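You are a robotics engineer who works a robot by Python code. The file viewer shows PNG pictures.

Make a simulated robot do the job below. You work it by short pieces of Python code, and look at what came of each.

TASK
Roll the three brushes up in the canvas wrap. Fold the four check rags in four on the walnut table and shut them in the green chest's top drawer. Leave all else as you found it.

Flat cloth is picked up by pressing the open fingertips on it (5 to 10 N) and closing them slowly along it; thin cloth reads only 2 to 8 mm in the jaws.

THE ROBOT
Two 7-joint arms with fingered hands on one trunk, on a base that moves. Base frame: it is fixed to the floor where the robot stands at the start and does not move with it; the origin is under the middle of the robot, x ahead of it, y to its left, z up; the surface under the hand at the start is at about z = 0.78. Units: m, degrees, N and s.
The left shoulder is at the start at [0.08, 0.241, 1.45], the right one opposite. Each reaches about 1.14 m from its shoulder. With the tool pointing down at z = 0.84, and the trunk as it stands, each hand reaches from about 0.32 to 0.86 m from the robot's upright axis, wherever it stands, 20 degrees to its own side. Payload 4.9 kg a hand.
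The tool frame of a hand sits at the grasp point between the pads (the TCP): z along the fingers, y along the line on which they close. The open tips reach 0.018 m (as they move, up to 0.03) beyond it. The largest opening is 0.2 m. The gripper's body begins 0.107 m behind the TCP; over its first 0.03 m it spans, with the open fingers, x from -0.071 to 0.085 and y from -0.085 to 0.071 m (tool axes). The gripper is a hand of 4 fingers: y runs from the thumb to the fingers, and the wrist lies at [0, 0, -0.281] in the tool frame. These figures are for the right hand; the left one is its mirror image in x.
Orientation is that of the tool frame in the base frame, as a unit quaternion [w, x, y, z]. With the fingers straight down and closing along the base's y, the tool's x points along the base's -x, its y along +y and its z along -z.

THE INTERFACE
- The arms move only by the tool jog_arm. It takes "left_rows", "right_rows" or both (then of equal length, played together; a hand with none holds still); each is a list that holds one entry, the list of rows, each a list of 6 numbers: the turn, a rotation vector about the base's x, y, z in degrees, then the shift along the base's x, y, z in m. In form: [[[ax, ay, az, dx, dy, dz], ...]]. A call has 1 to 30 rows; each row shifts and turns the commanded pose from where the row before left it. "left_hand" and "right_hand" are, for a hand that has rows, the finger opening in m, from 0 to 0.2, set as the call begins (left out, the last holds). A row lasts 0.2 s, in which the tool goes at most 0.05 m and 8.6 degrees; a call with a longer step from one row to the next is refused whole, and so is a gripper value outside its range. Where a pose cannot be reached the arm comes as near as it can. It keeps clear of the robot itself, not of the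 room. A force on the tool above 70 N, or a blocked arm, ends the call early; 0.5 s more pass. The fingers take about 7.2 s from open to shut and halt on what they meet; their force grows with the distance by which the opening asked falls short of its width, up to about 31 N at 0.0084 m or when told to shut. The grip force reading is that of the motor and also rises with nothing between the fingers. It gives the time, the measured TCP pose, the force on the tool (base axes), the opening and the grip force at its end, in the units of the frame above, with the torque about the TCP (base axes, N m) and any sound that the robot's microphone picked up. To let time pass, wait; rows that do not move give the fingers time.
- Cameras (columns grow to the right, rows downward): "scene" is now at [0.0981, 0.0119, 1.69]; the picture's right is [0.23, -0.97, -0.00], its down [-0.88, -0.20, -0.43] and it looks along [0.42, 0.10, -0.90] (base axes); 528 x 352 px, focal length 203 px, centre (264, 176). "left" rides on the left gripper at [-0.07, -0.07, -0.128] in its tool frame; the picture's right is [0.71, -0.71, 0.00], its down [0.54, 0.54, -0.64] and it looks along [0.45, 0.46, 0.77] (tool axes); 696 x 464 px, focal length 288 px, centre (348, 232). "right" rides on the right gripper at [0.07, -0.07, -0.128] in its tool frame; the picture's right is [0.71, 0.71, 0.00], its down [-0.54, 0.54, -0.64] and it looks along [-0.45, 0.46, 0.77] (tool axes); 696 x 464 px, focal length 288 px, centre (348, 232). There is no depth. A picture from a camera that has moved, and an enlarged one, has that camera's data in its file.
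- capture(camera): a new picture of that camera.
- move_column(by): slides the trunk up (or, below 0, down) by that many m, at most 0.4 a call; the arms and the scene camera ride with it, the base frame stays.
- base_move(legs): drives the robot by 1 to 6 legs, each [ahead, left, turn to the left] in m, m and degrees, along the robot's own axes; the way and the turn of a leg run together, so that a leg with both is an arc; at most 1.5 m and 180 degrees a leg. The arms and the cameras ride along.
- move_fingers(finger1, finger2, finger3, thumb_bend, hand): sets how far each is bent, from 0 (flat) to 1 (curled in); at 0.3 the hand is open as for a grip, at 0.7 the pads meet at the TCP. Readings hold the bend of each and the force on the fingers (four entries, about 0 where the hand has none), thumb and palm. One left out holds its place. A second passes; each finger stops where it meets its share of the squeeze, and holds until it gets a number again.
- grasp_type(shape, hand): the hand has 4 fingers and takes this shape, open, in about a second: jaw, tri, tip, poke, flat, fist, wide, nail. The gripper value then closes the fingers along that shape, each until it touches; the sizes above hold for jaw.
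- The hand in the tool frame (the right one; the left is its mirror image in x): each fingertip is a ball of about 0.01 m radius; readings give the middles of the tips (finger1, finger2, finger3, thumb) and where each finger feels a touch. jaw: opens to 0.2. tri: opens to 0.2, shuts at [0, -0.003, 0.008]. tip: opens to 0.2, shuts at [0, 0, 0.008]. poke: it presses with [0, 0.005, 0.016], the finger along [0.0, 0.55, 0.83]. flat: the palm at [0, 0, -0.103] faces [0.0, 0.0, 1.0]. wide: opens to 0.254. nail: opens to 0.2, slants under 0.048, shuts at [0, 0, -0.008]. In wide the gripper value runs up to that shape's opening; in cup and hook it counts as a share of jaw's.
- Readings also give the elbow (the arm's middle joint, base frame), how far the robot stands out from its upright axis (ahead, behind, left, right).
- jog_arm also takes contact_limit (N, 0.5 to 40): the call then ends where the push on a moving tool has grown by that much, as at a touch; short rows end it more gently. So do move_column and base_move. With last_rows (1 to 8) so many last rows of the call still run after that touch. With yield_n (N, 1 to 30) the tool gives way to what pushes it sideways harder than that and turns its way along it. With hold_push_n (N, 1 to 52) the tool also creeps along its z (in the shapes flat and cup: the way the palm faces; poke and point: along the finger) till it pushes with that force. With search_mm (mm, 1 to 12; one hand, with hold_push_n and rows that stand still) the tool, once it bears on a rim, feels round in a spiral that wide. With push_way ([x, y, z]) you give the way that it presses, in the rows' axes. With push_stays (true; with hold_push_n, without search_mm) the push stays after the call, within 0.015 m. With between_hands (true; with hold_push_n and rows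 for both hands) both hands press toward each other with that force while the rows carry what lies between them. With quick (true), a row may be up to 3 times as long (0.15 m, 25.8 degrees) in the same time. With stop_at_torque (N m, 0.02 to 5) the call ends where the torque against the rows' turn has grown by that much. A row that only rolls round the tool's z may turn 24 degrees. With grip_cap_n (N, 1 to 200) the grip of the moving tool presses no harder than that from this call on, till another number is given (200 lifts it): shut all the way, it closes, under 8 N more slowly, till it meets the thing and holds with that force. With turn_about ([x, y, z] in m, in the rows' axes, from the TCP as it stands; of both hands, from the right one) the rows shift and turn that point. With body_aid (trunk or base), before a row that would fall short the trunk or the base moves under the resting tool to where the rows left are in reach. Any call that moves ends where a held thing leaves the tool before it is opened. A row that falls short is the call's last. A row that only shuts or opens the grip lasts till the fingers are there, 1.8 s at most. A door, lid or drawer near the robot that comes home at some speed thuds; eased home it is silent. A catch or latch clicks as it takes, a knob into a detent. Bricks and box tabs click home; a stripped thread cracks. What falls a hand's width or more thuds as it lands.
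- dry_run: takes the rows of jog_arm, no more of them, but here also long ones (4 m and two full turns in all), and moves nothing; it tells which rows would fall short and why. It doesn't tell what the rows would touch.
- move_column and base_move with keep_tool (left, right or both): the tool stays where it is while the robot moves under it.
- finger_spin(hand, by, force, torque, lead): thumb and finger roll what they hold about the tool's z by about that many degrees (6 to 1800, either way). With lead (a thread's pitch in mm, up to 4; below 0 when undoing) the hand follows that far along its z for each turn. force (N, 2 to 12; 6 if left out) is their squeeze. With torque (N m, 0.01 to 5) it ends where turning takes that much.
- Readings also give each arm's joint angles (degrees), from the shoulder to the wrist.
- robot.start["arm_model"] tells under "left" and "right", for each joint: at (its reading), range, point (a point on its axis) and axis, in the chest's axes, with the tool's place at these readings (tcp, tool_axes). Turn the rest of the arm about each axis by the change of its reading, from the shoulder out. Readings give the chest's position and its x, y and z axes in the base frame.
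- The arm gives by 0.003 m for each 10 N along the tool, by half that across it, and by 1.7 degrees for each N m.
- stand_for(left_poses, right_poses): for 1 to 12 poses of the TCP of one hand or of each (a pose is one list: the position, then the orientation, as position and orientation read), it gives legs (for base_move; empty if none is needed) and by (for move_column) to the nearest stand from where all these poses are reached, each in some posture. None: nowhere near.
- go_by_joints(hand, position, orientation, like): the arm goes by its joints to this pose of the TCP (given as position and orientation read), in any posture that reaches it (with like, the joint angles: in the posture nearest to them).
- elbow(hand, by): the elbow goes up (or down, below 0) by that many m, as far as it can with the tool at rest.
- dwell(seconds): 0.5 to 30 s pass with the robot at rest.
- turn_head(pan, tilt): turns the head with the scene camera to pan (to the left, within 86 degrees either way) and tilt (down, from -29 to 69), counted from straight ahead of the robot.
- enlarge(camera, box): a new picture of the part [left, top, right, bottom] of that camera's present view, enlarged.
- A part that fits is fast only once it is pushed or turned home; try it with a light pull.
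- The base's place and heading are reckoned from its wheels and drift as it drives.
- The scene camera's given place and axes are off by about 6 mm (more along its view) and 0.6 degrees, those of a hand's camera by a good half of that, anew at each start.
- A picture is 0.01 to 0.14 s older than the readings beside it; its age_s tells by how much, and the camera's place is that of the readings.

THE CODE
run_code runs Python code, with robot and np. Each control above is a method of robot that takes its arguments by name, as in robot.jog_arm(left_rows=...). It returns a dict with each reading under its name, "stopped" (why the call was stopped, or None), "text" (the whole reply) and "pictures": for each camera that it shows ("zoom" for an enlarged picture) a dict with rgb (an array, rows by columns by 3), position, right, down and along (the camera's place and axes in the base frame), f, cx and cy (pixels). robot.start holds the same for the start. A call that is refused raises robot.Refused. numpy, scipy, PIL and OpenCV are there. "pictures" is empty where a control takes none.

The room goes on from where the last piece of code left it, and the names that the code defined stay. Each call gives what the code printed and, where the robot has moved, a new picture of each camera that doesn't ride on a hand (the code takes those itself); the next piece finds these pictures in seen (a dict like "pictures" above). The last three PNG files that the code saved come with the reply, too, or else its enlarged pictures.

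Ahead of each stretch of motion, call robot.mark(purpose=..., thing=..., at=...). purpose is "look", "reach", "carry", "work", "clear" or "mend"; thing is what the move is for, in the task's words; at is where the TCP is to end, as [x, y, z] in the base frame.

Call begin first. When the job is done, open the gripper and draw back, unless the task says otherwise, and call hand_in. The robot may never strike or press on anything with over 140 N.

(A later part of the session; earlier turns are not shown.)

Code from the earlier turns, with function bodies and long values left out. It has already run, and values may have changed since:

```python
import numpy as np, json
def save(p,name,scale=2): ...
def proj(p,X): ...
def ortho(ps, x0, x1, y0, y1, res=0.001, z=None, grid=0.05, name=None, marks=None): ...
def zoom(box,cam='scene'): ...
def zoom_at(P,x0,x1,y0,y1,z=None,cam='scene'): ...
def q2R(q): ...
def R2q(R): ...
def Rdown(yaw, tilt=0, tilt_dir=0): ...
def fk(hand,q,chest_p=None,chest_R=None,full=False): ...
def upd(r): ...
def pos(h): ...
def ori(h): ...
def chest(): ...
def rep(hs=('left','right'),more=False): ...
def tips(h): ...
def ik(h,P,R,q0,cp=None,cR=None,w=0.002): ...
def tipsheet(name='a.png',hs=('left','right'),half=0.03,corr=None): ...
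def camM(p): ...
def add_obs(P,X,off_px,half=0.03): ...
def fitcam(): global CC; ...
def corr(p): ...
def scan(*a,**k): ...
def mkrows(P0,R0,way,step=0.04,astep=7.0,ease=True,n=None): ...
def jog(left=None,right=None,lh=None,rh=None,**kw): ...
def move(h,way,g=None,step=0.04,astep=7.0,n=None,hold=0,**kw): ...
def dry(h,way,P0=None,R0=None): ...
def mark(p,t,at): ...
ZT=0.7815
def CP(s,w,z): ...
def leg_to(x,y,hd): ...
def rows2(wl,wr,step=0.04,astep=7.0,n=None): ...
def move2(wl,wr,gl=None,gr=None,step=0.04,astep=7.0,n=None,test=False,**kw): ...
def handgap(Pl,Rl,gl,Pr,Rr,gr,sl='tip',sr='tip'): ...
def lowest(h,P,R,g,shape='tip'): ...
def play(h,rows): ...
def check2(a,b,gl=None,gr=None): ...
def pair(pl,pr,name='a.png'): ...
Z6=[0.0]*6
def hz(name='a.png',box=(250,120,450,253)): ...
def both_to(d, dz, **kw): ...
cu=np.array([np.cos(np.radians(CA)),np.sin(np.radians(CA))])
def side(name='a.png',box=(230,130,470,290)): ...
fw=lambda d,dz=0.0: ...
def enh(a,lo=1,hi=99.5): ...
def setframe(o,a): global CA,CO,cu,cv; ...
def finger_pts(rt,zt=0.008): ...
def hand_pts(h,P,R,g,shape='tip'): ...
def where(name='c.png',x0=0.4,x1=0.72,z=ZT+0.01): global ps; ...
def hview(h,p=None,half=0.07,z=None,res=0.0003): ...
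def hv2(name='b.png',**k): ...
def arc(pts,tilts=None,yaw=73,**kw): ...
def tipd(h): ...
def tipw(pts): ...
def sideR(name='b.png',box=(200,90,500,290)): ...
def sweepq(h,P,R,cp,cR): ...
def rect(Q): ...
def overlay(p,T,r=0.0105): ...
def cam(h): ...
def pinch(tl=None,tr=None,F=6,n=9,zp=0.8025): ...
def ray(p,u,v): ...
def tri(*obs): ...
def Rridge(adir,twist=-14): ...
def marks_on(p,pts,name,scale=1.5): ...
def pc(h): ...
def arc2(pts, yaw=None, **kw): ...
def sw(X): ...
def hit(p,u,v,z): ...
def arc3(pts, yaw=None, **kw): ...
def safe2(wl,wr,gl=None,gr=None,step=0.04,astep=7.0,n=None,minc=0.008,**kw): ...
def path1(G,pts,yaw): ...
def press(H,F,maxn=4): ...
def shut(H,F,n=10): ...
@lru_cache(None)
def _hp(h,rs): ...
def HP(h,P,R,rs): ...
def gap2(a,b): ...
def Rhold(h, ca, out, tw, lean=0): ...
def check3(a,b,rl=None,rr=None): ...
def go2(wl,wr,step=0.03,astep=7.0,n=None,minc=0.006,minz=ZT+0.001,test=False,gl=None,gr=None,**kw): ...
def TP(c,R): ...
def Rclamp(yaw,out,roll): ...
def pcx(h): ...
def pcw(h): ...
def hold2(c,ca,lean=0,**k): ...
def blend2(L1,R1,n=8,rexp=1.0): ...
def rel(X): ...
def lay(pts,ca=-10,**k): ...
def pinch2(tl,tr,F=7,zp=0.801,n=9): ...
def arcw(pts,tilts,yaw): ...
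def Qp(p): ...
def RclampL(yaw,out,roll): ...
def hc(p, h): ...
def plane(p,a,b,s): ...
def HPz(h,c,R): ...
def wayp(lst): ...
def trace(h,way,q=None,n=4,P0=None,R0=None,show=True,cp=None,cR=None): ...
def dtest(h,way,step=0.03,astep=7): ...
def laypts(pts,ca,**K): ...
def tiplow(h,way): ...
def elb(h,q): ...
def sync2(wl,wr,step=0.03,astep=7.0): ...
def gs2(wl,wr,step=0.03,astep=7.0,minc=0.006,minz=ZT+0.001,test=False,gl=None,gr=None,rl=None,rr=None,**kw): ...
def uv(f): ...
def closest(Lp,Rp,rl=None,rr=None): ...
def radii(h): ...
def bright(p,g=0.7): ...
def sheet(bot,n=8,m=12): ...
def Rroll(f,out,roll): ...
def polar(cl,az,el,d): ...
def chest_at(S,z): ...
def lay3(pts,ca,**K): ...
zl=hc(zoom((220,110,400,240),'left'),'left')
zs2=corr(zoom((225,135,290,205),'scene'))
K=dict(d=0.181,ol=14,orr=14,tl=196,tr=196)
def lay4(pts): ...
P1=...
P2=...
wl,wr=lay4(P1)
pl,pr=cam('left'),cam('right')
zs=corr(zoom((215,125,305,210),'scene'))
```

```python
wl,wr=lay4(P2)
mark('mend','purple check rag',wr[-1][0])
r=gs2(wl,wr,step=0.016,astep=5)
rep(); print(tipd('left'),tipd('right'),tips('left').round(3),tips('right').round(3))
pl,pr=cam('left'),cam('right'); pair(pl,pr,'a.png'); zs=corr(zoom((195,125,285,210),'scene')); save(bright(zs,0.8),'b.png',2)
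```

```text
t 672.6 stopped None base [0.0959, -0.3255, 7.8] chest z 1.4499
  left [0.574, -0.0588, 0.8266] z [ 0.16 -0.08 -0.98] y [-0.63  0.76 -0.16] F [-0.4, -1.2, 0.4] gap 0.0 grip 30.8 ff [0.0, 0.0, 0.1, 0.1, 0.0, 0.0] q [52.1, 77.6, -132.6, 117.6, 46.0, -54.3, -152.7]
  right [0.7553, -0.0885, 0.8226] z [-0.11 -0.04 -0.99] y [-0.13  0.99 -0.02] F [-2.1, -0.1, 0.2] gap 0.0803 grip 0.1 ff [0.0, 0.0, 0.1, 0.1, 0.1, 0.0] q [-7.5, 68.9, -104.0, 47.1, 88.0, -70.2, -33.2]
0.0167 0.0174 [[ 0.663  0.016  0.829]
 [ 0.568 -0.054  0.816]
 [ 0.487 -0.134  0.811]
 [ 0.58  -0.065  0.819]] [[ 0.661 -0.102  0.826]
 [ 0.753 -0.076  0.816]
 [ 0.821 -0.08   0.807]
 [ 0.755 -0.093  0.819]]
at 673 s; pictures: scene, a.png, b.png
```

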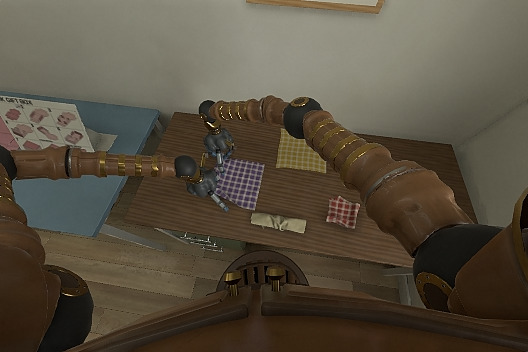

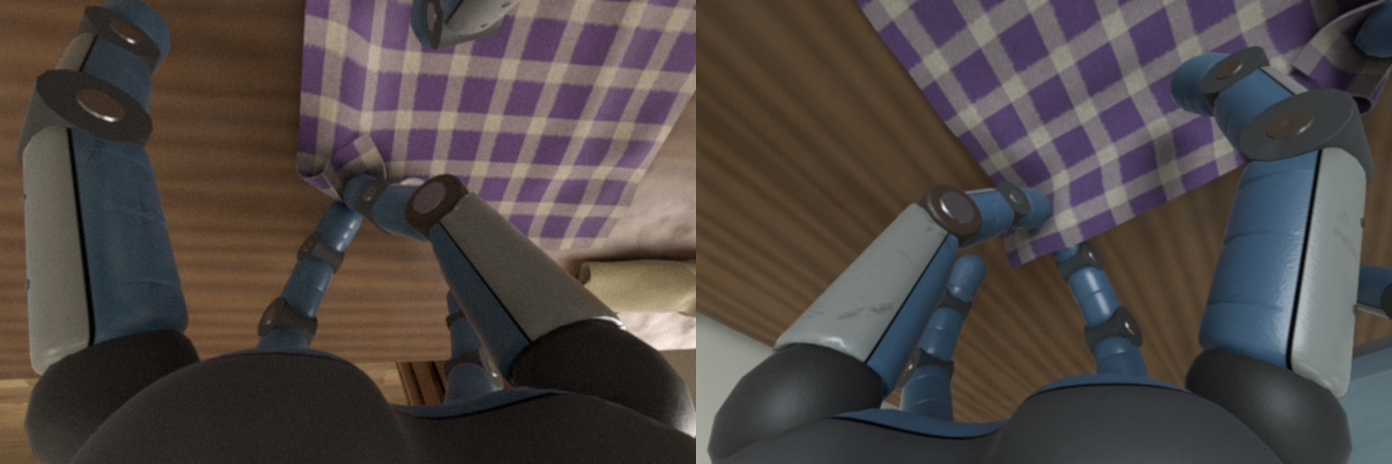

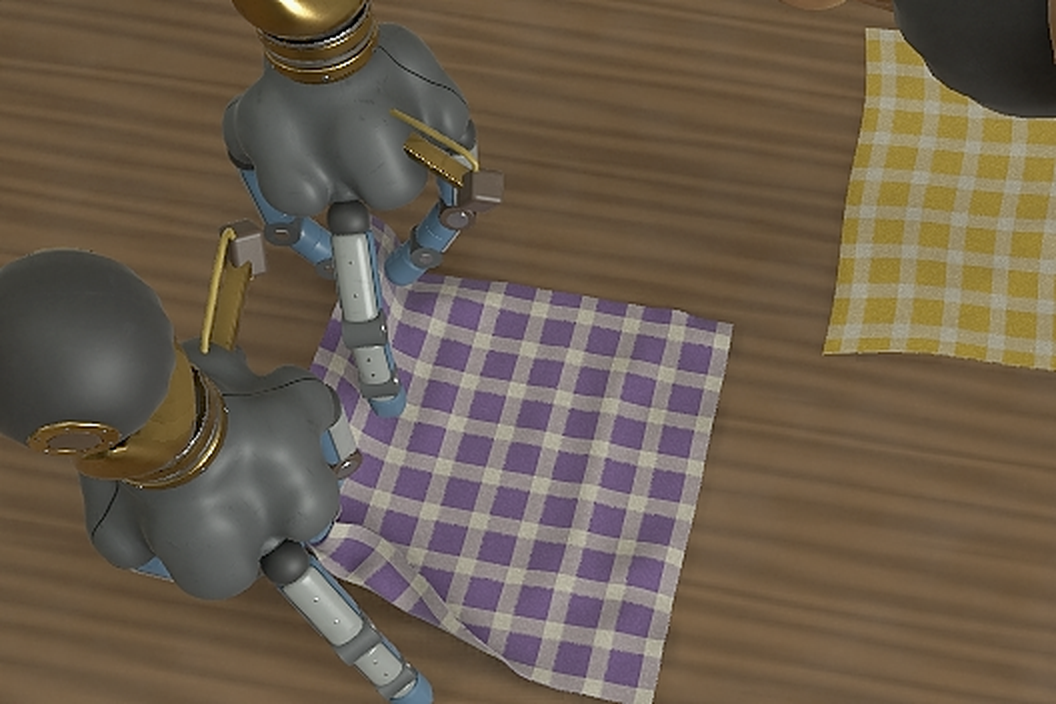

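```python
mark('clear','purple check rag',[0.53,-0.04,0.87])
upd(robot.move_fingers(hand='right',finger2=0.62,thumb_bend=0.64))
Lp,Lr=pos('left'),ori('left'); Rp,Rr=pos('right'),ori('right'); dl=np.array([np.cos(np.radians(160)),np.sin(np.radians(160)),0]); du=np.array([*cu,0])
jog(left=[Z6]*2,right=[Z6]*2,lh=0.03)
wl=[(Lp+0.03*dl+[0,0,-0.004],Lr),(Lp+0.075*dl+[0,0,-0.002],Lr),(Lp+0.085*dl+[0,0,0.05],Lr)]
wr=[(Rp+0.015*du+[0.004,0,0],Rr),(Rp+0.032*du+[0.008,0,0.012],Rr),(Rp+0.02*du+[0.008,0,0.065],Rr)]
r=gs2(wl,wr,step=0.016,rl=(0.146,0.025,0.146,0.025))
rep()
pl,pr=cam('left'),cam('right'); pair(pl,pr,'a.png'); zs=corr(zoom((190,125,280,215),'scene')); save(bright(zs,0.8),'b.png',2)
```

```text
t 677.5 stopped None base [0.0959, -0.3255, 7.8] chest z 1.4504
  left [0.4943, -0.0301, 0.8774] z [ 0.16 -0.08 -0.98] y [-0.63  0.76 -0.16] F [-0.8, -3.4, -0.8] gap 0.0301 grip 0.1 ff [0.0, 0.0, 0.1, 0.1, 0.1, 0.0] q [61.5, 82.8, -136.0, 131.7, 40.9, -57.2, -149.5]
  right [0.7652, -0.0684, 0.8881] z [-0.11 -0.04 -0.99] y [-0.14  0.99 -0.02] F [0.1, -1.8, -0.5] gap 0.0831 grip 0.0 ff [0.1, 0.1, 0.0, 0.0, 0.0, 0.0] q [-7.6, 73.4, -102.2, 49.4, 89.9, -74.4, -31.8]
at 677 s; pictures: scene, a.png, b.png
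```

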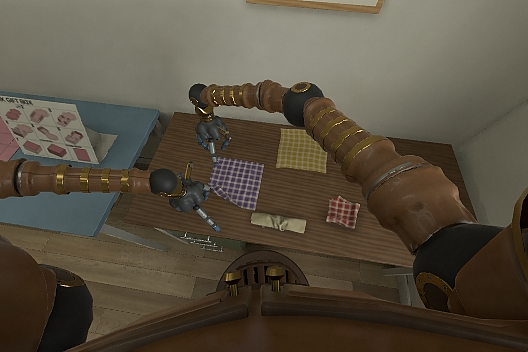

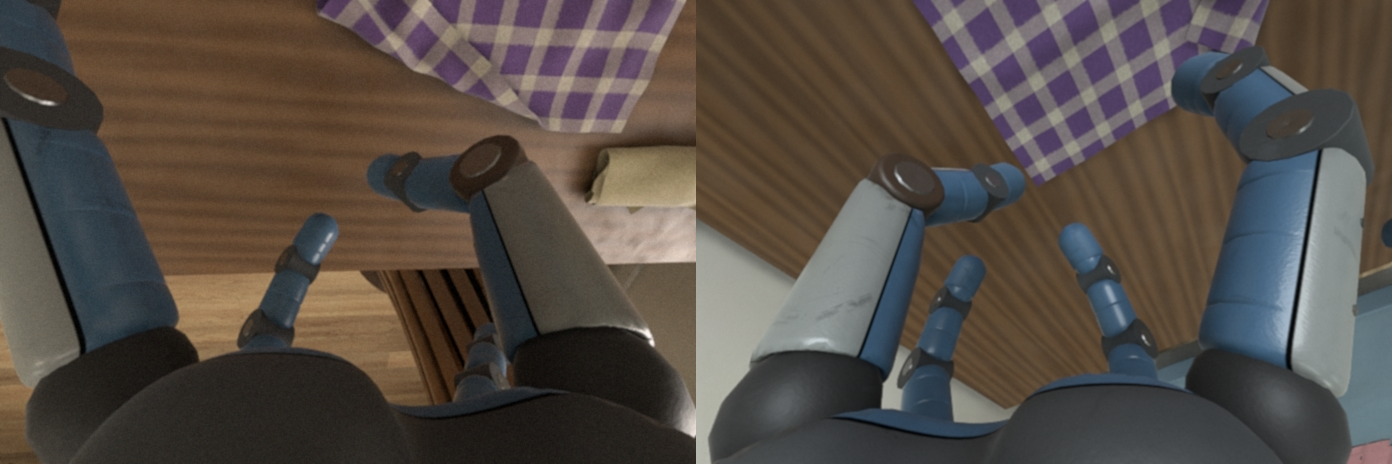

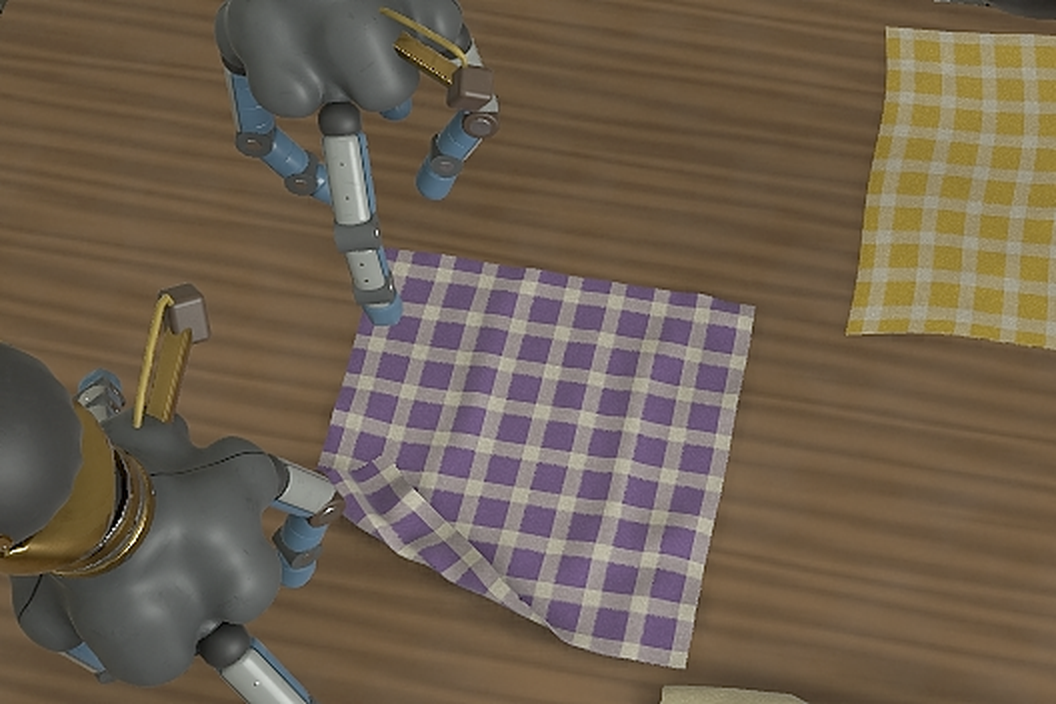

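```python
zs=corr(zoom((205,150,270,212),'scene'))
ortho([bright(zs,0.8)],0.46,0.82,-0.36,0.0,res=0.0004,grid=0.02,z=ZT+0.002,name='a.png');
ortho([bright(pr,0.8)],0.46,0.82,-0.36,0.0,res=0.0004,grid=0.02,z=ZT+0.002,name='b.png');
```

```text
at 677 s; pictures: a.png, b.png
```

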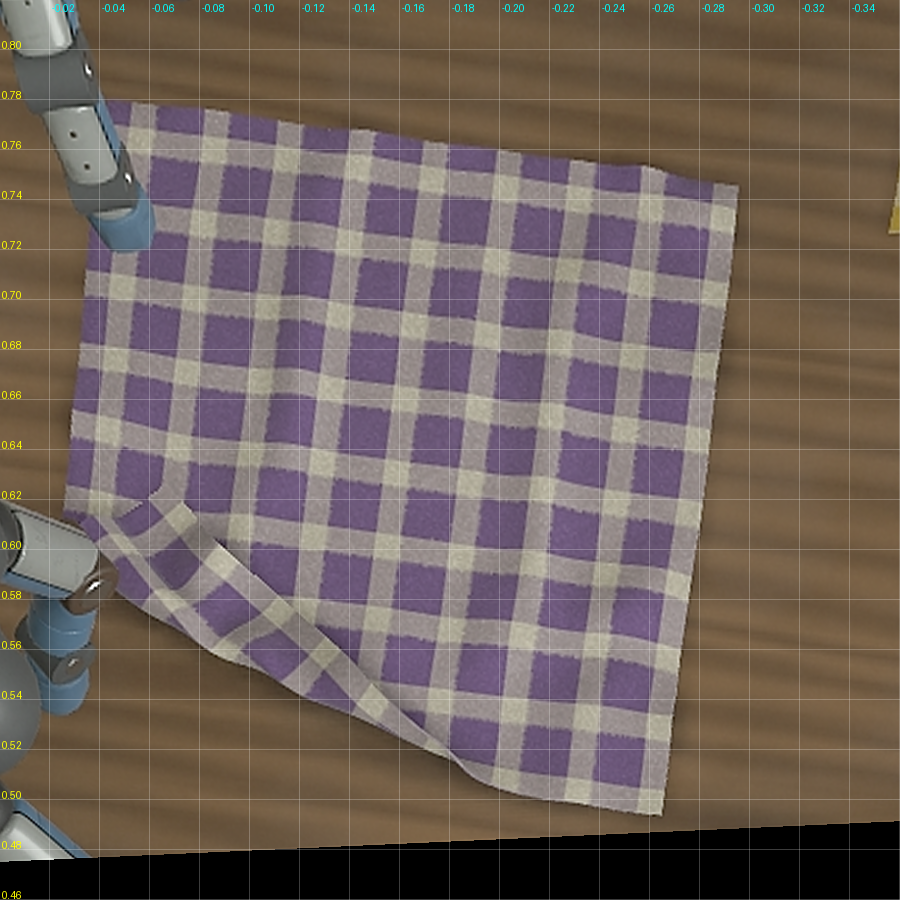

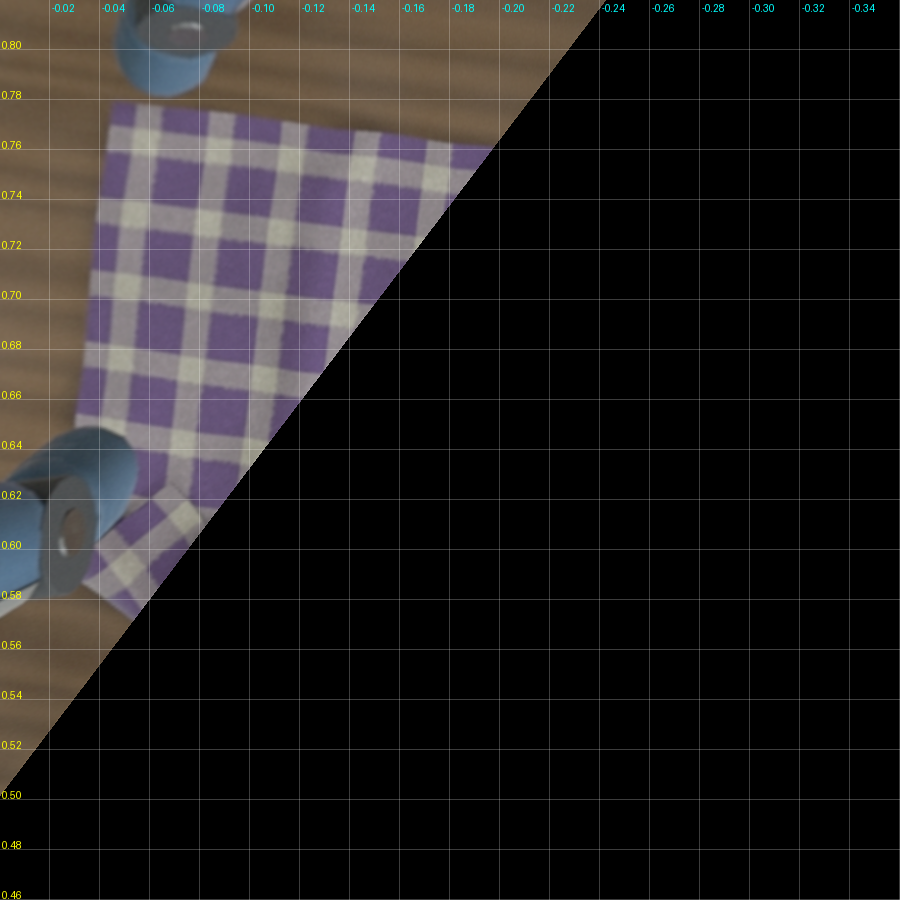

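```python
OL=OR=np.array([0,0,0.008])
ca=-7.4; yl=80; f2=np.array([np.cos(np.radians(yl+90)),np.sin(np.radians(yl+90)),0])*0.025
dS=np.array([np.cos(np.radians(153)),np.sin(np.radians(153)),0])
S0=np.array([0.612,-0.080,0.8047])-f2
wl=[(np.array([0.56,-0.045,0.885]),Rdown(58)),(S0+[0.0,0,0.04]-0.012*dS,Rdown(yl)),(S0-0.004*dS,Rdown(yl))]
wr=[(np.array([0.76,-0.22,0.93]),Rdown(-15)),(np.array([0.68,-0.38,0.93]),Rdown(-75)),(np.array([0.66,-0.385,0.92]),Rdown(-83))]
mark('work','purple check rag',S0+0.12*dS)
r=gs2(wl,wr,step=0.035,astep=7,rl=(0.146,0.025,0.146,0.025),rr=(0.146,0.035,0.146,0.035),gr=0.05)
rep(); 
zl=zoom((150,0,600,330),'left'); save(bright(zl,0.8),'a.png',1.4)
```

```text
t 681.9 stopped None base [0.0959, -0.3255, 7.8] chest z 1.4497
  left [0.6398, -0.0862, 0.8049] z [-0.  0. -1.] y [-0.98  0.17  0.  ] F [0.6, -2.6, 1.9] gap 0.0301 grip 0.1 ff [0.1, 0.0, 0.0, 0.0, 0.1, 0.0] q [42.7, 70.3, -121.3, 100.6, 62.1, -65.2, -127.8]
  right [0.6597, -0.3865, 0.9198] z [ 0.  0. -1.] y [0.99 0.12 0.  ] F [0.7, -1.4, -1.7] gap 0.0502 grip 0.0 ff [0.1, 0.0, 0.1, 0.0, 0.1, 0.1] q [43.5, 76.4, -114.0, 114.0, 66.6, -74.5, 77.3]
at 682 s; pictures: scene, a.png
```

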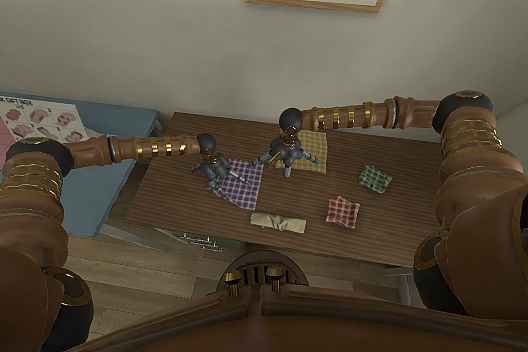

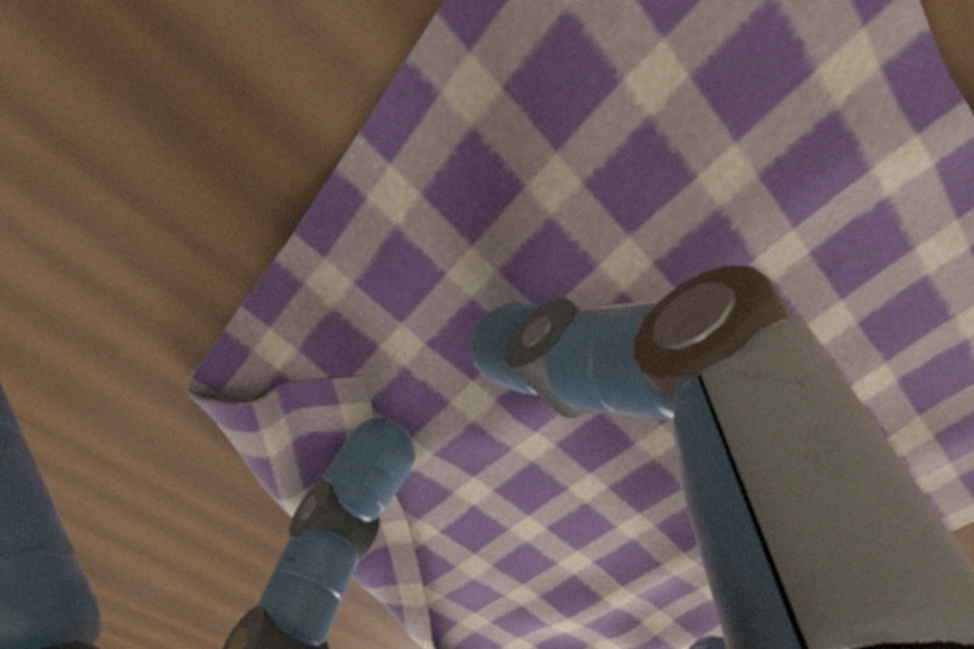

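```python
move('left',[(S0+0.05*dS+[0,0,-0.0008],Rdown(yl))],step=0.009)
rep('left')
zl=zoom((150,0,600,330),'left'); save(bright(zl,0.8),'a.png',1.4); zs=corr(zoom((195,150,270,212),'scene')); save(bright(zs,0.8),'b.png',1.6)
```

```text
t 683.9 stopped None base [0.0959, -0.3255, 7.8] chest z 1.4497
  left [0.5917, -0.0616, 0.8039] z [-0.  0. -1.] y [-0.98  0.17  0.  ] F [2.9, -1.7, 1.1] gap 0.0301 grip 0.0 ff [0.1, 0.0, 0.0, 0.1, 0.0, 0.1] q [48.7, 71.1, -125.4, 107.5, 58.2, -64.8, -125.5]
at 684 s; pictures: scene, a.png, b.png
```

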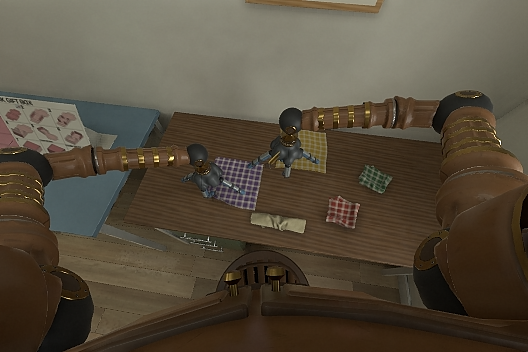

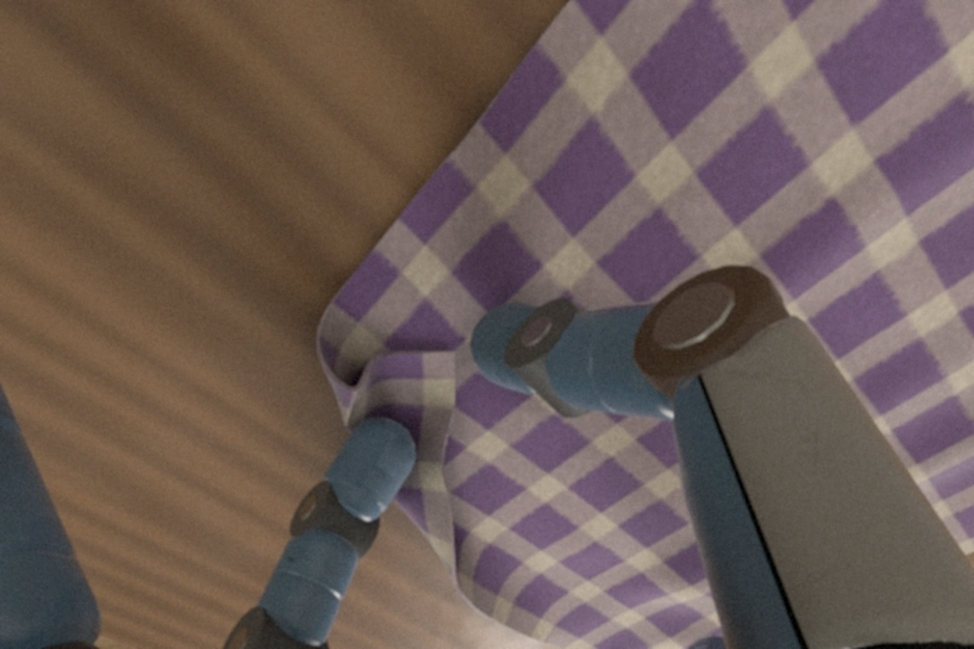

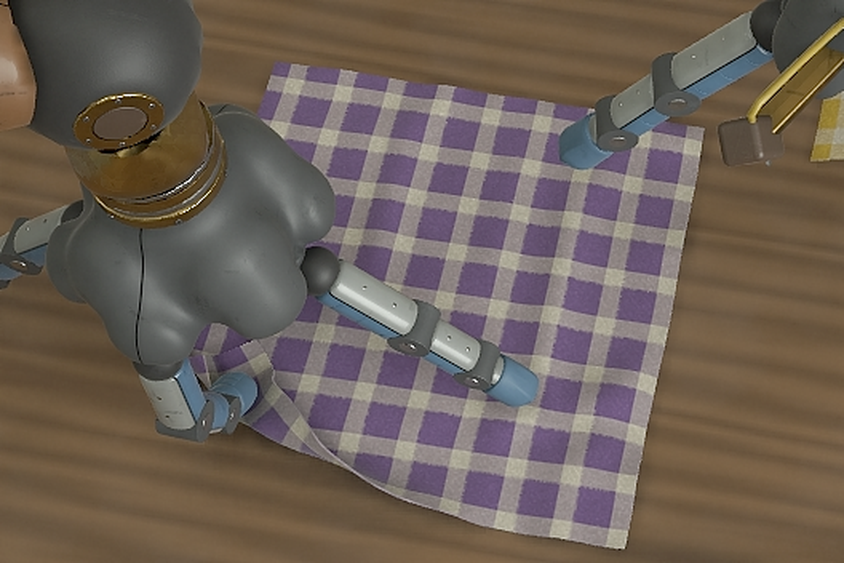

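```python
move('left',[(S0+0.135*dS+[0,0,-0.0008],Rdown(yl)),(S0+0.145*dS+[0,0,0.03],Rdown(yl))],step=0.011)
rep('left')
zl=zoom((150,0,600,330),'left'); save(bright(zl,0.8),'a.png',1.4); zs=corr(zoom((195,150,270,212),'scene')); save(bright(zs,0.8),'b.png',1.6)
```

```text
t 687.0 stopped None base [0.0959, -0.3255, 7.8] chest z 1.4492
  left [0.5084, -0.0182, 0.8345] z [ 0.01 -0.   -1.  ] y [-0.98  0.17 -0.01] F [1.0, -3.0, -0.5] gap 0.0301 grip 0.0 ff [0.1, 0.0, 0.1, 0.1, 0.0, 0.0] q [59.7, 75.6, -131.3, 121.3, 52.6, -65.2, -122.0]
at 687 s; pictures: scene, a.png, b.png
```

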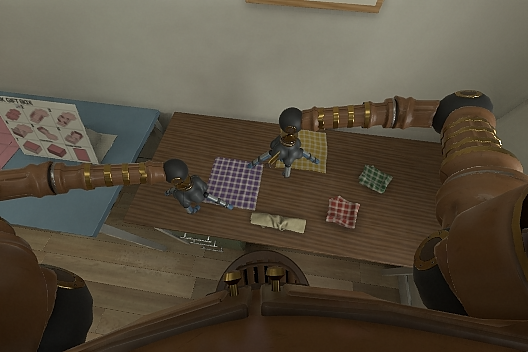

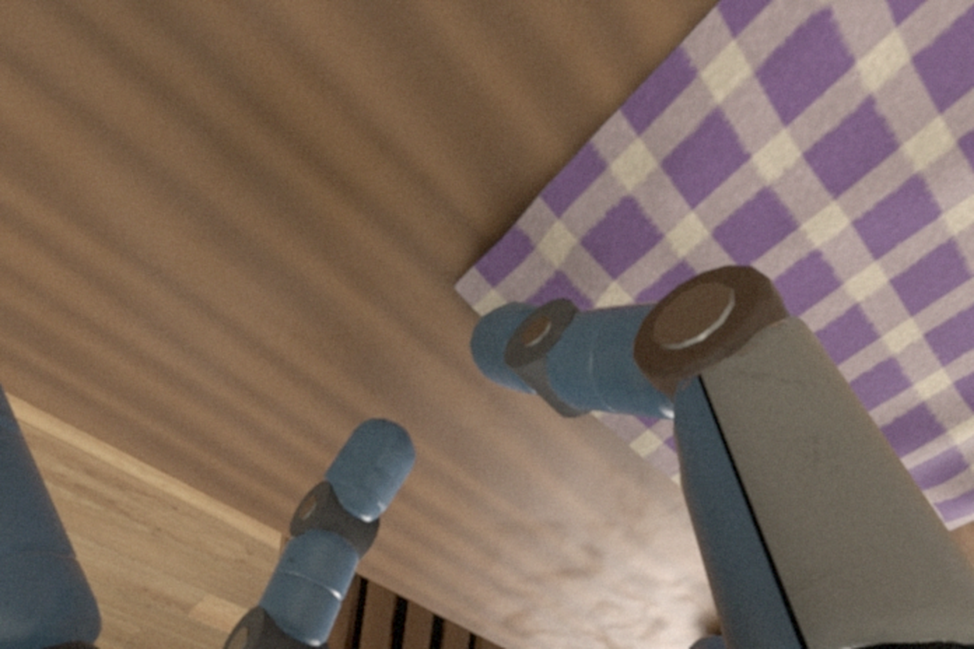

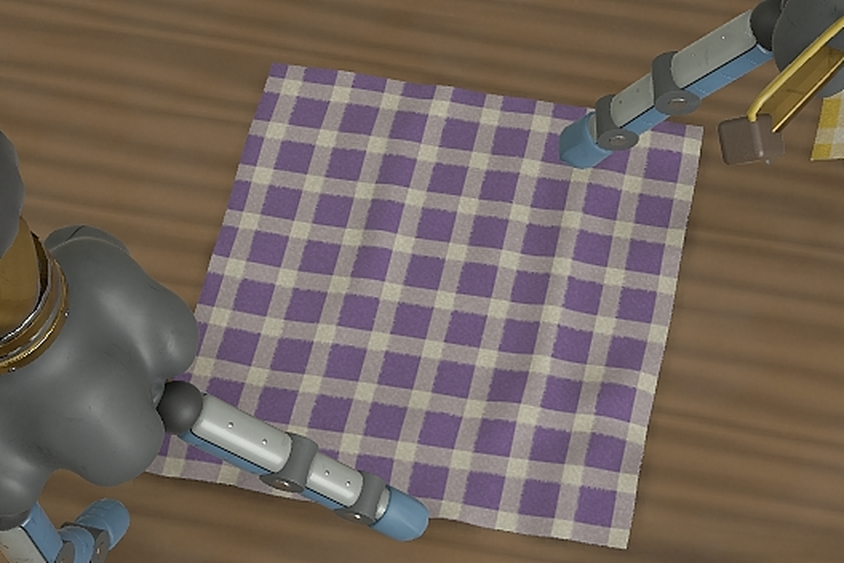

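```python
zs=corr(zoom((200,150,270,214),'scene')); pl=cam('left')
ortho([bright(zs,0.8)],0.46,0.82,-0.34,0.04,res=0.0004,grid=0.02,z=ZT+0.002,name='a.png');
ortho([bright(pl,0.8)],0.46,0.82,-0.34,0.04,res=0.0008,grid=0.02,z=ZT+0.002,name='b.png');
for tw in (-14,-12,10,12,14):
    for d in (0.194,0.204):
        L,R_=hold2((0,0,0.792),0,0,d=d,ol=0,orr=0,tl=tw,tr=180+tw)
        print(tw,d,closest(L,R_,(0.146,0.035,0.146,0.035),(0.146,0.035,0.146,0.035)),closest(L,R_,(0.115,0.01,0.115,0.01),(0.115,0.01,0.115,0.01)))
```

```text
-14 0.194 (0.021, 'th.12', 'f1.15') (0.022, 'f3.6', 'f1.6')
-14 0.204 (0.025, 'f3.6', 'f1.6') (0.024, 'f3.7', 'f1.7')
-12 0.194 (0.015, 'f3.5', 'f1.5') (0.016, 'f3.6', 'f1.6')
-12 0.204 (0.018, 'f3.6', 'f1.6') (0.018, 'f3.7', 'f1.7')
10 0.194 (0.009, 'f3.5', 'f1.5') (0.009, 'f3.7', 'f1.7')
10 0.204 (0.01, 'f3.6', 'f1.6') (0.011, 'f3.7', 'f1.7')
12 0.194 (0.015, 'f3.5', 'f1.5') (0.016, 'f3.6', 'f1.6')
12 0.204 (0.018, 'f3.6', 'f1.6') (0.018, 'f3.7', 'f1.7')
14 0.194 (0.021, 'f2.12', 'f1.15') (0.022, 'f3.6', 'f1.6')
14 0.204 (0.025, 'f3.6', 'f1.6') (0.024, 'f3.7', 'f1.7')
at 687 s; pictures: a.png, b.png
```

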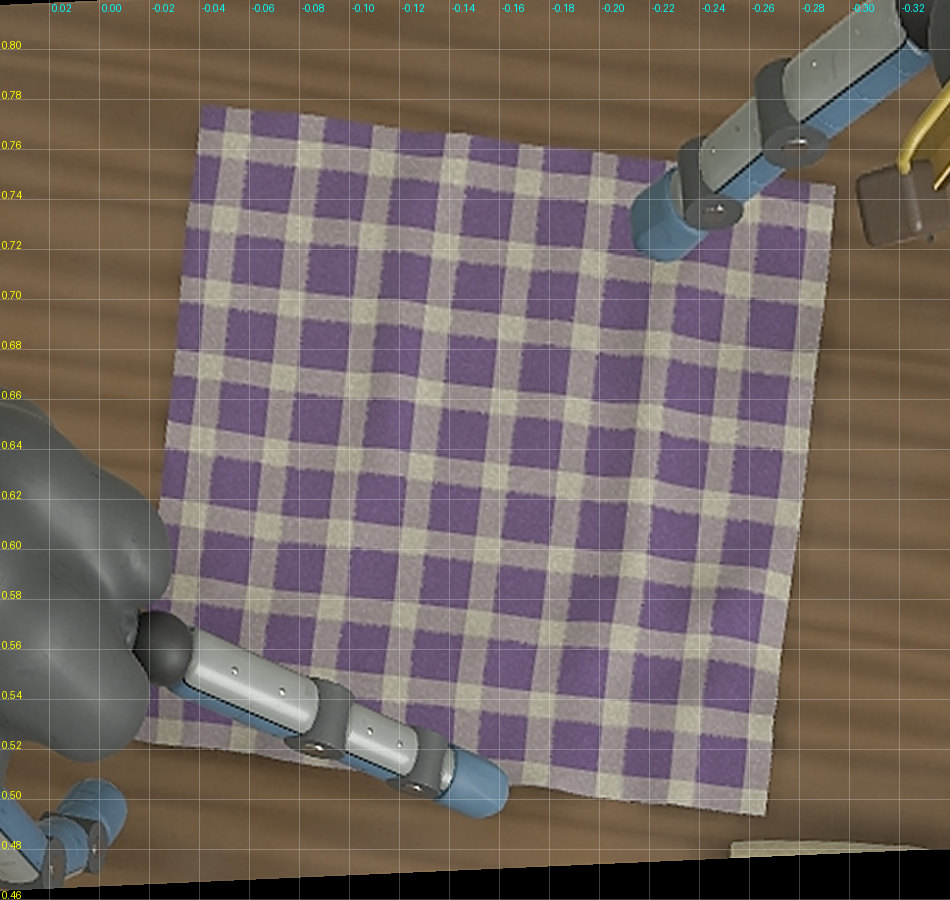

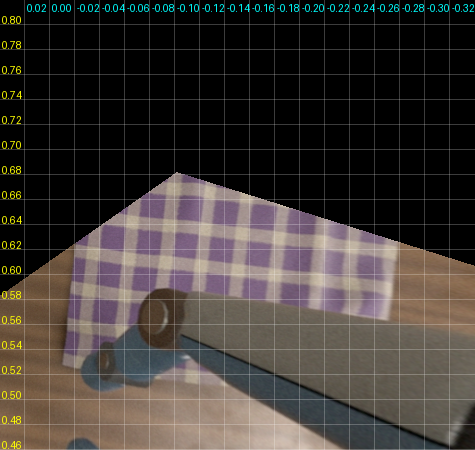

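```python
GL=np.array([0.6485,-0.0543]); GR=np.array([0.6243,-0.2527]); ca=-7; TW=11.5
wl=[(np.array([0.585,-0.03,0.86]),Rdown(88)),(np.array([*GL,0.835]),Rdown(ca+90+TW))]
wr=[(np.array([0.64,-0.33,0.885]),Rdown(-84)),(np.array([*GR,0.835]),Rdown(ca-90+TW))]
mark('reach','purple check rag',[*GL,0.8])
r=gs2(wl,wr,step=0.028,gl=0.047,gr=0.047,rl=(0.146,0.034,0.146,0.034),rr=(0.146,0.034,0.146,0.034))
if r:
    pinch2(GL,GR,F=7.5,zp=0.8005)
rep()
pl,pr=cam('left'),cam('right'); pair(pl,pr,'a.png')
```

```text
NOT MOVED 9 [ 0.154  0.12   0.078  0.037  0.005 -0.018 -0.008  0.007  0.015] 0.817 every row is in reach

t 687.0 stopped None base [0.0959, -0.3255, 7.8] chest z 1.4492
  left [0.5084, -0.0182, 0.8345] z [ 0.01 -0.   -1.  ] y [-0.98  0.17 -0.01] F [1.0, -3.0, -0.5] gap 0.0301 grip 0.0 ff [0.1, 0.0, 0.1, 0.1, 0.0, 0.0] q [59.7, 75.6, -131.3, 121.3, 52.6, -65.2, -122.0]
  right [0.6597, -0.3858, 0.9202] z [ 0.  0. -1.] y [0.99 0.12 0.  ] F [0.9, -1.6, -1.5] gap 0.0502 grip 0.0 ff [0.1, 0.1, 0.0, 0.0, 0.0, 0.0] q [43.5, 76.4, -113.9, 113.9, 66.7, -74.5, 77.2]
at 687 s; pictures: scene, a.png
```

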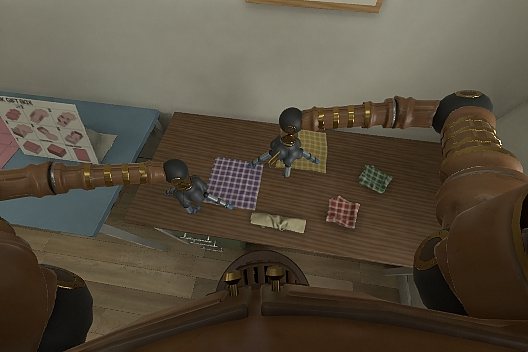

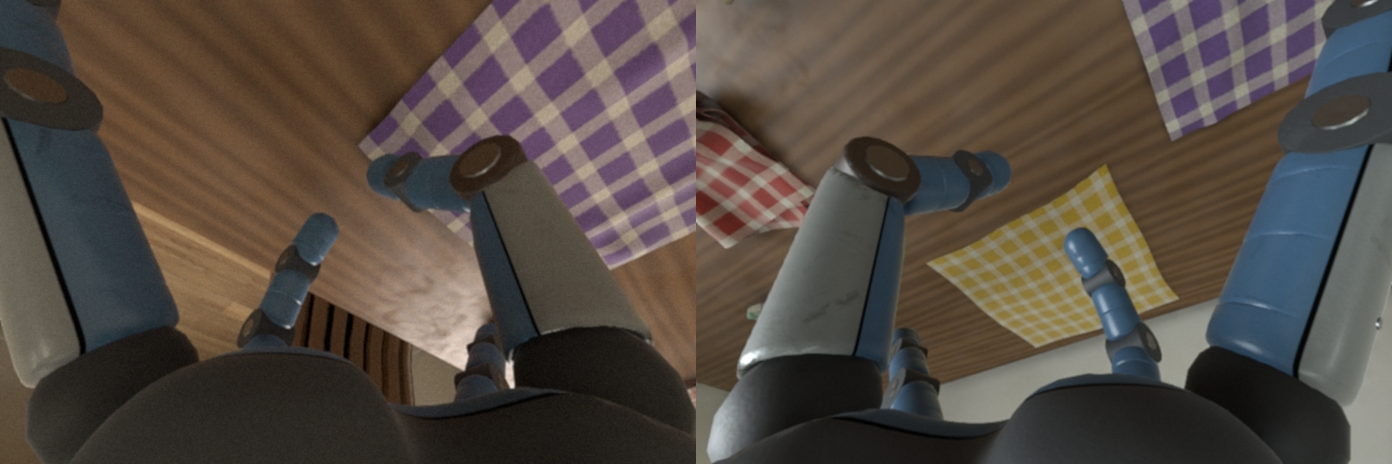

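```python
u_,v_=uv(ca)
wl=[(np.array([0.59,-0.03,0.855]),Rdown(89)),(np.array([*GL,0.85])+0.008*v_,Rdown(ca+90+TW)),(np.array([*GL,0.832]),Rdown(ca+90+TW))]
wr=[(np.array([0.635,-0.375,0.895]),Rdown(-84)),(np.array([*GR,0.862])-0.075*v_,Rdown(ca-90+TW)),(np.array([*GR,0.832]),Rdown(ca-90+TW))]
r=gs2(wl,wr,step=0.028,gl=0.047,gr=0.047,rl=(0.146,0.034,0.146,0.034),rr=(0.146,0.034,0.146,0.034))
if r:
    pinch2(GL,GR,F=7.5,zp=0.8005)
rep()
pl,pr=cam('left'),cam('right'); pair(pl,pr,'a.png')
```

```text
pressed [('left', 0.7994, 8.5), ('right', 0.7995, 9.1)] 0
shut [('left', 0.8006, 9.0, 0.0189, 31.0), ('right', 0.8003, 8.0, 0.0189, 30.3)]
t 696.0 stopped None base [0.0959, -0.3255, 7.8] chest z 1.4502
  left [0.6486, -0.0539, 0.8006] z [ 0.  0. -1.] y [-1.   -0.07 -0.  ] F [-2.4, -0.8, 9.0] gap 0.0 grip 31.0 ff [0.0, 0.0, 0.0, 0.0, 4.8, 0.0] q [46.1, 68.8, -120.1, 98.7, 61.6, -66.0, -118.6]
  right [0.6246, -0.2522, 0.8003] z [ 0. -0. -1.] y [ 1.    0.08 -0.  ] F [-0.1, -1.9, 8.0] gap 0.0 grip 30.3 ff [0.0, 0.0, 0.0, 0.1, 0.0, 0.0] q [25.8, 62.7, -114.3, 97.2, 58.0, -72.2, 85.7]
at 696 s; pictures: scene, a.png
```

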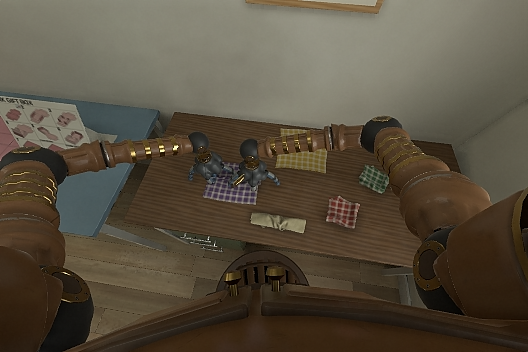

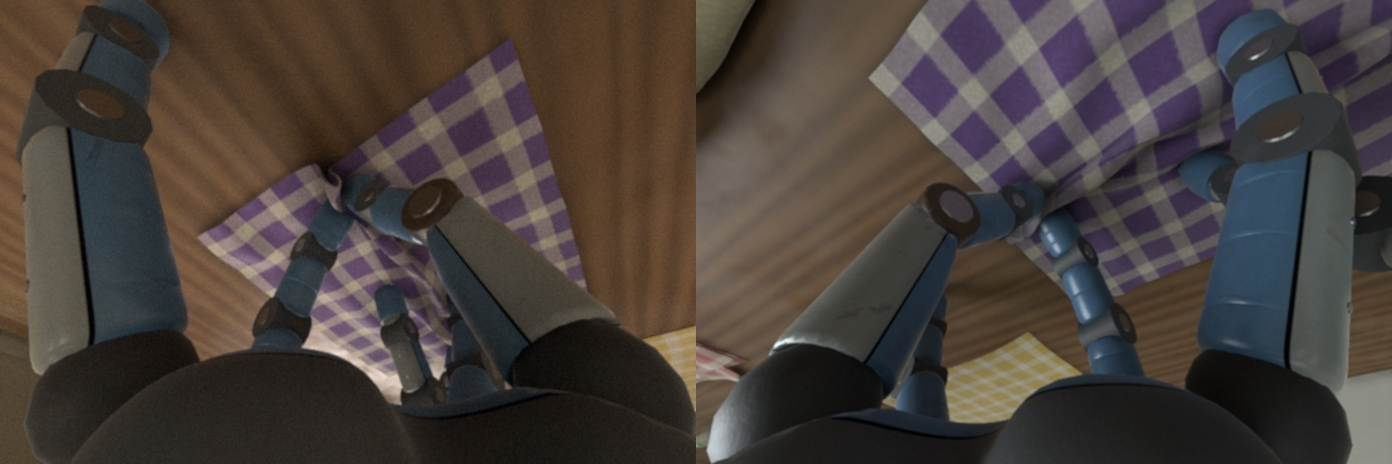

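```python
OL,OR=pcx('left'),pcx('right'); d0=float(np.linalg.norm(pcw('left')-pcw('right'))); c0=(pcw('left')+pcw('right'))/2; print(d0)
K=dict(d=d0,ol=0,orr=0,tl=TW,tr=180+TW)
setframe((0.725,-0.095),50)
seq=[(c0+[0,0,0.06],ca,0),(c0+[0,0,0.125],ca,0),(c0+[0.01,0.005,0.15],ca+8,0),(c0+[0.05,0.035,0.155],22,0),(CP(0.012,0,0.94),50,-4)]
W=[hold2(c,f,ln,**K) for c,f,ln in seq]; wl=[w[0] for w in W]; wr=[w[1] for w in W]
# finer steps through the turn so that the spacing stays the same
seq=seq[:3]+[(seq[2][0]*(1-t)+seq[4][0]*t,(ca+8)*(1-t)+50*t,-4*t) for t in (0.2,0.4,0.6,0.8,1.0)]
W=[hold2(c,f,ln,**K) for c,f,ln in seq]; wl=[w[0] for w in W]; wr=[w[1] for w in W]
mark('work','purple check rag',wl[-1][0])
r=gs2(wl,wr,step=0.022,astep=5)
rep(); print(tipd('left'),tipd('right'))
pl,pr=cam('left'),cam('right'); pair(pl,pr,'a.png'); zs=corr(zoom((165,105,275,205),'scene')); save(bright(zs,0.8),'b.png',1.6)
```

```text
0.19996279829170535
t 701.2 stopped None base [0.0959, -0.3255, 7.8] chest z 1.4497
  left [0.6559, -0.0221, 0.9473] z [ 0.04  0.05 -1.  ] y [-0.48 -0.88 -0.07] F [-0.2, -2.2, -0.3] gap 0.0 grip 31.4 ff [0.1, 0.0, 0.1, 0.0, 0.1, 0.0] q [53.6, 72.4, -106.8, 112.8, 63.2, -83.2, -62.3]
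  right [0.8097, -0.1503, 0.945] z [ 0.04  0.05 -1.  ] y [0.48 0.88 0.07] F [0.4, -0.9, -1.5] gap 0.0 grip 31.1 ff [0.0, 0.0, 0.1, 0.0, 0.0, 0.0] q [10.9, 76.3, -100.9, 74.0, 77.6, -72.3, 12.3]
0.0192 0.0194
at 702 s; pictures: scene, a.png, b.png
```

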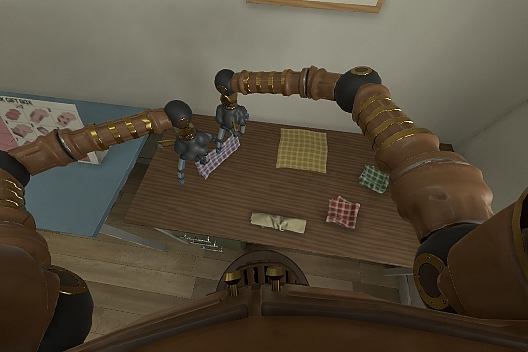

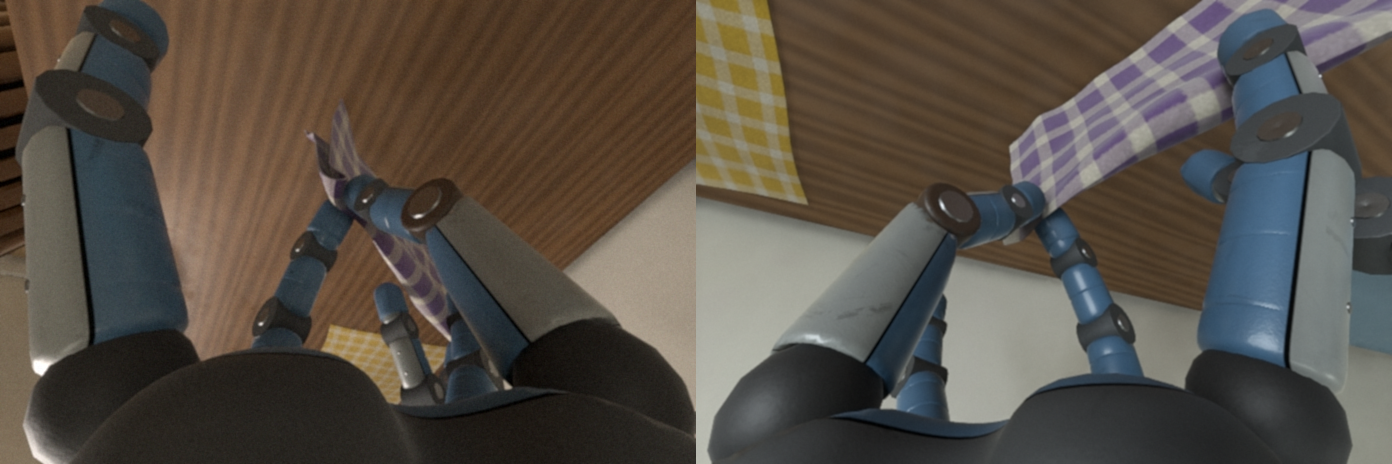

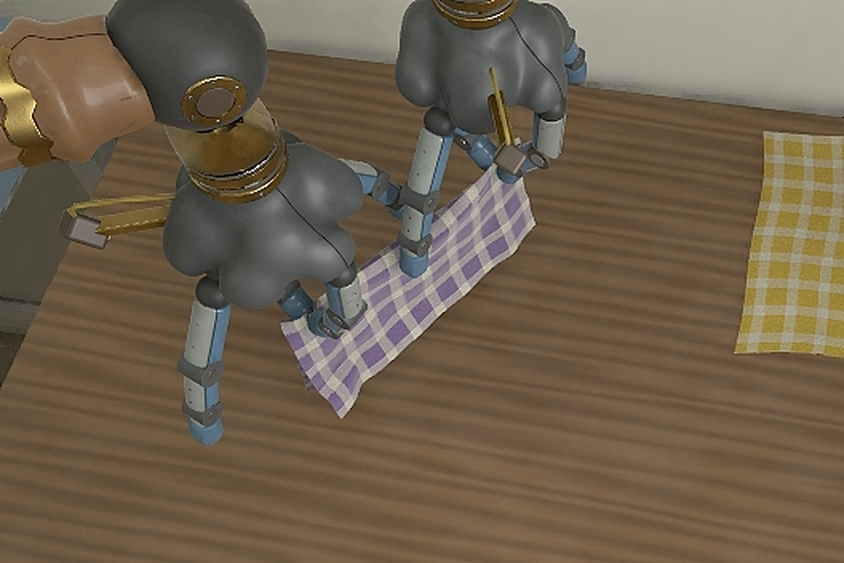

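```python
pts=[(0.005,0.92,-14),(-0.025,0.897,-20),(-0.06,0.867,-21),(-0.09,0.837,-22),(-0.118,0.813,-22),(-0.13,0.811,-22)]
wl,wr=laypts(pts,50,**K)
print(tiplow('left',wl),tiplow('right',wr))
mark('work','purple check rag',wl[-1][0])
r=gs2(wl,wr,step=0.018,astep=6)
rep(); print(tipd('left'),tipd('right'))
pl,pr=cam('left'),cam('right'); pair(pl,pr,'a.png')
ortho([bright(pl,0.8)],0.48,0.88,-0.38,0.05,res=0.0006,grid=0.05,z=ZT+0.003,name='b.png');
```

```text
[0.7952 0.7981 0.8135 0.8036] [0.7945 0.8044 0.8125 0.7979]
t 704.9 stopped None base [0.0959, -0.3255, 7.8] chest z 1.4496
  left [0.5629, -0.1332, 0.8202] z [ 0.24  0.29 -0.93] y [-0.43 -0.83 -0.37] F [0.5, -2.5, 1.8] gap 0.0 grip 31.4 ff [0.0, 0.0, 0.1, 0.0, 0.1, 0.0] q [39.8, 59.3, -125.1, 116.0, 30.2, -92.8, -33.1]
  right [0.7161, -0.2608, 0.8195] z [ 0.24  0.29 -0.93] y [0.43 0.83 0.37] F [1.3, -0.2, 0.6] gap 0.0 grip 31.0 ff [0.0, 0.0, 0.0, 0.0, 0.1, 0.1] q [36.7, 65.5, -118.6, 101.0, 42.9, -52.2, 29.9]
0.0192 0.0195
at 705 s; pictures: scene, a.png, b.png
```

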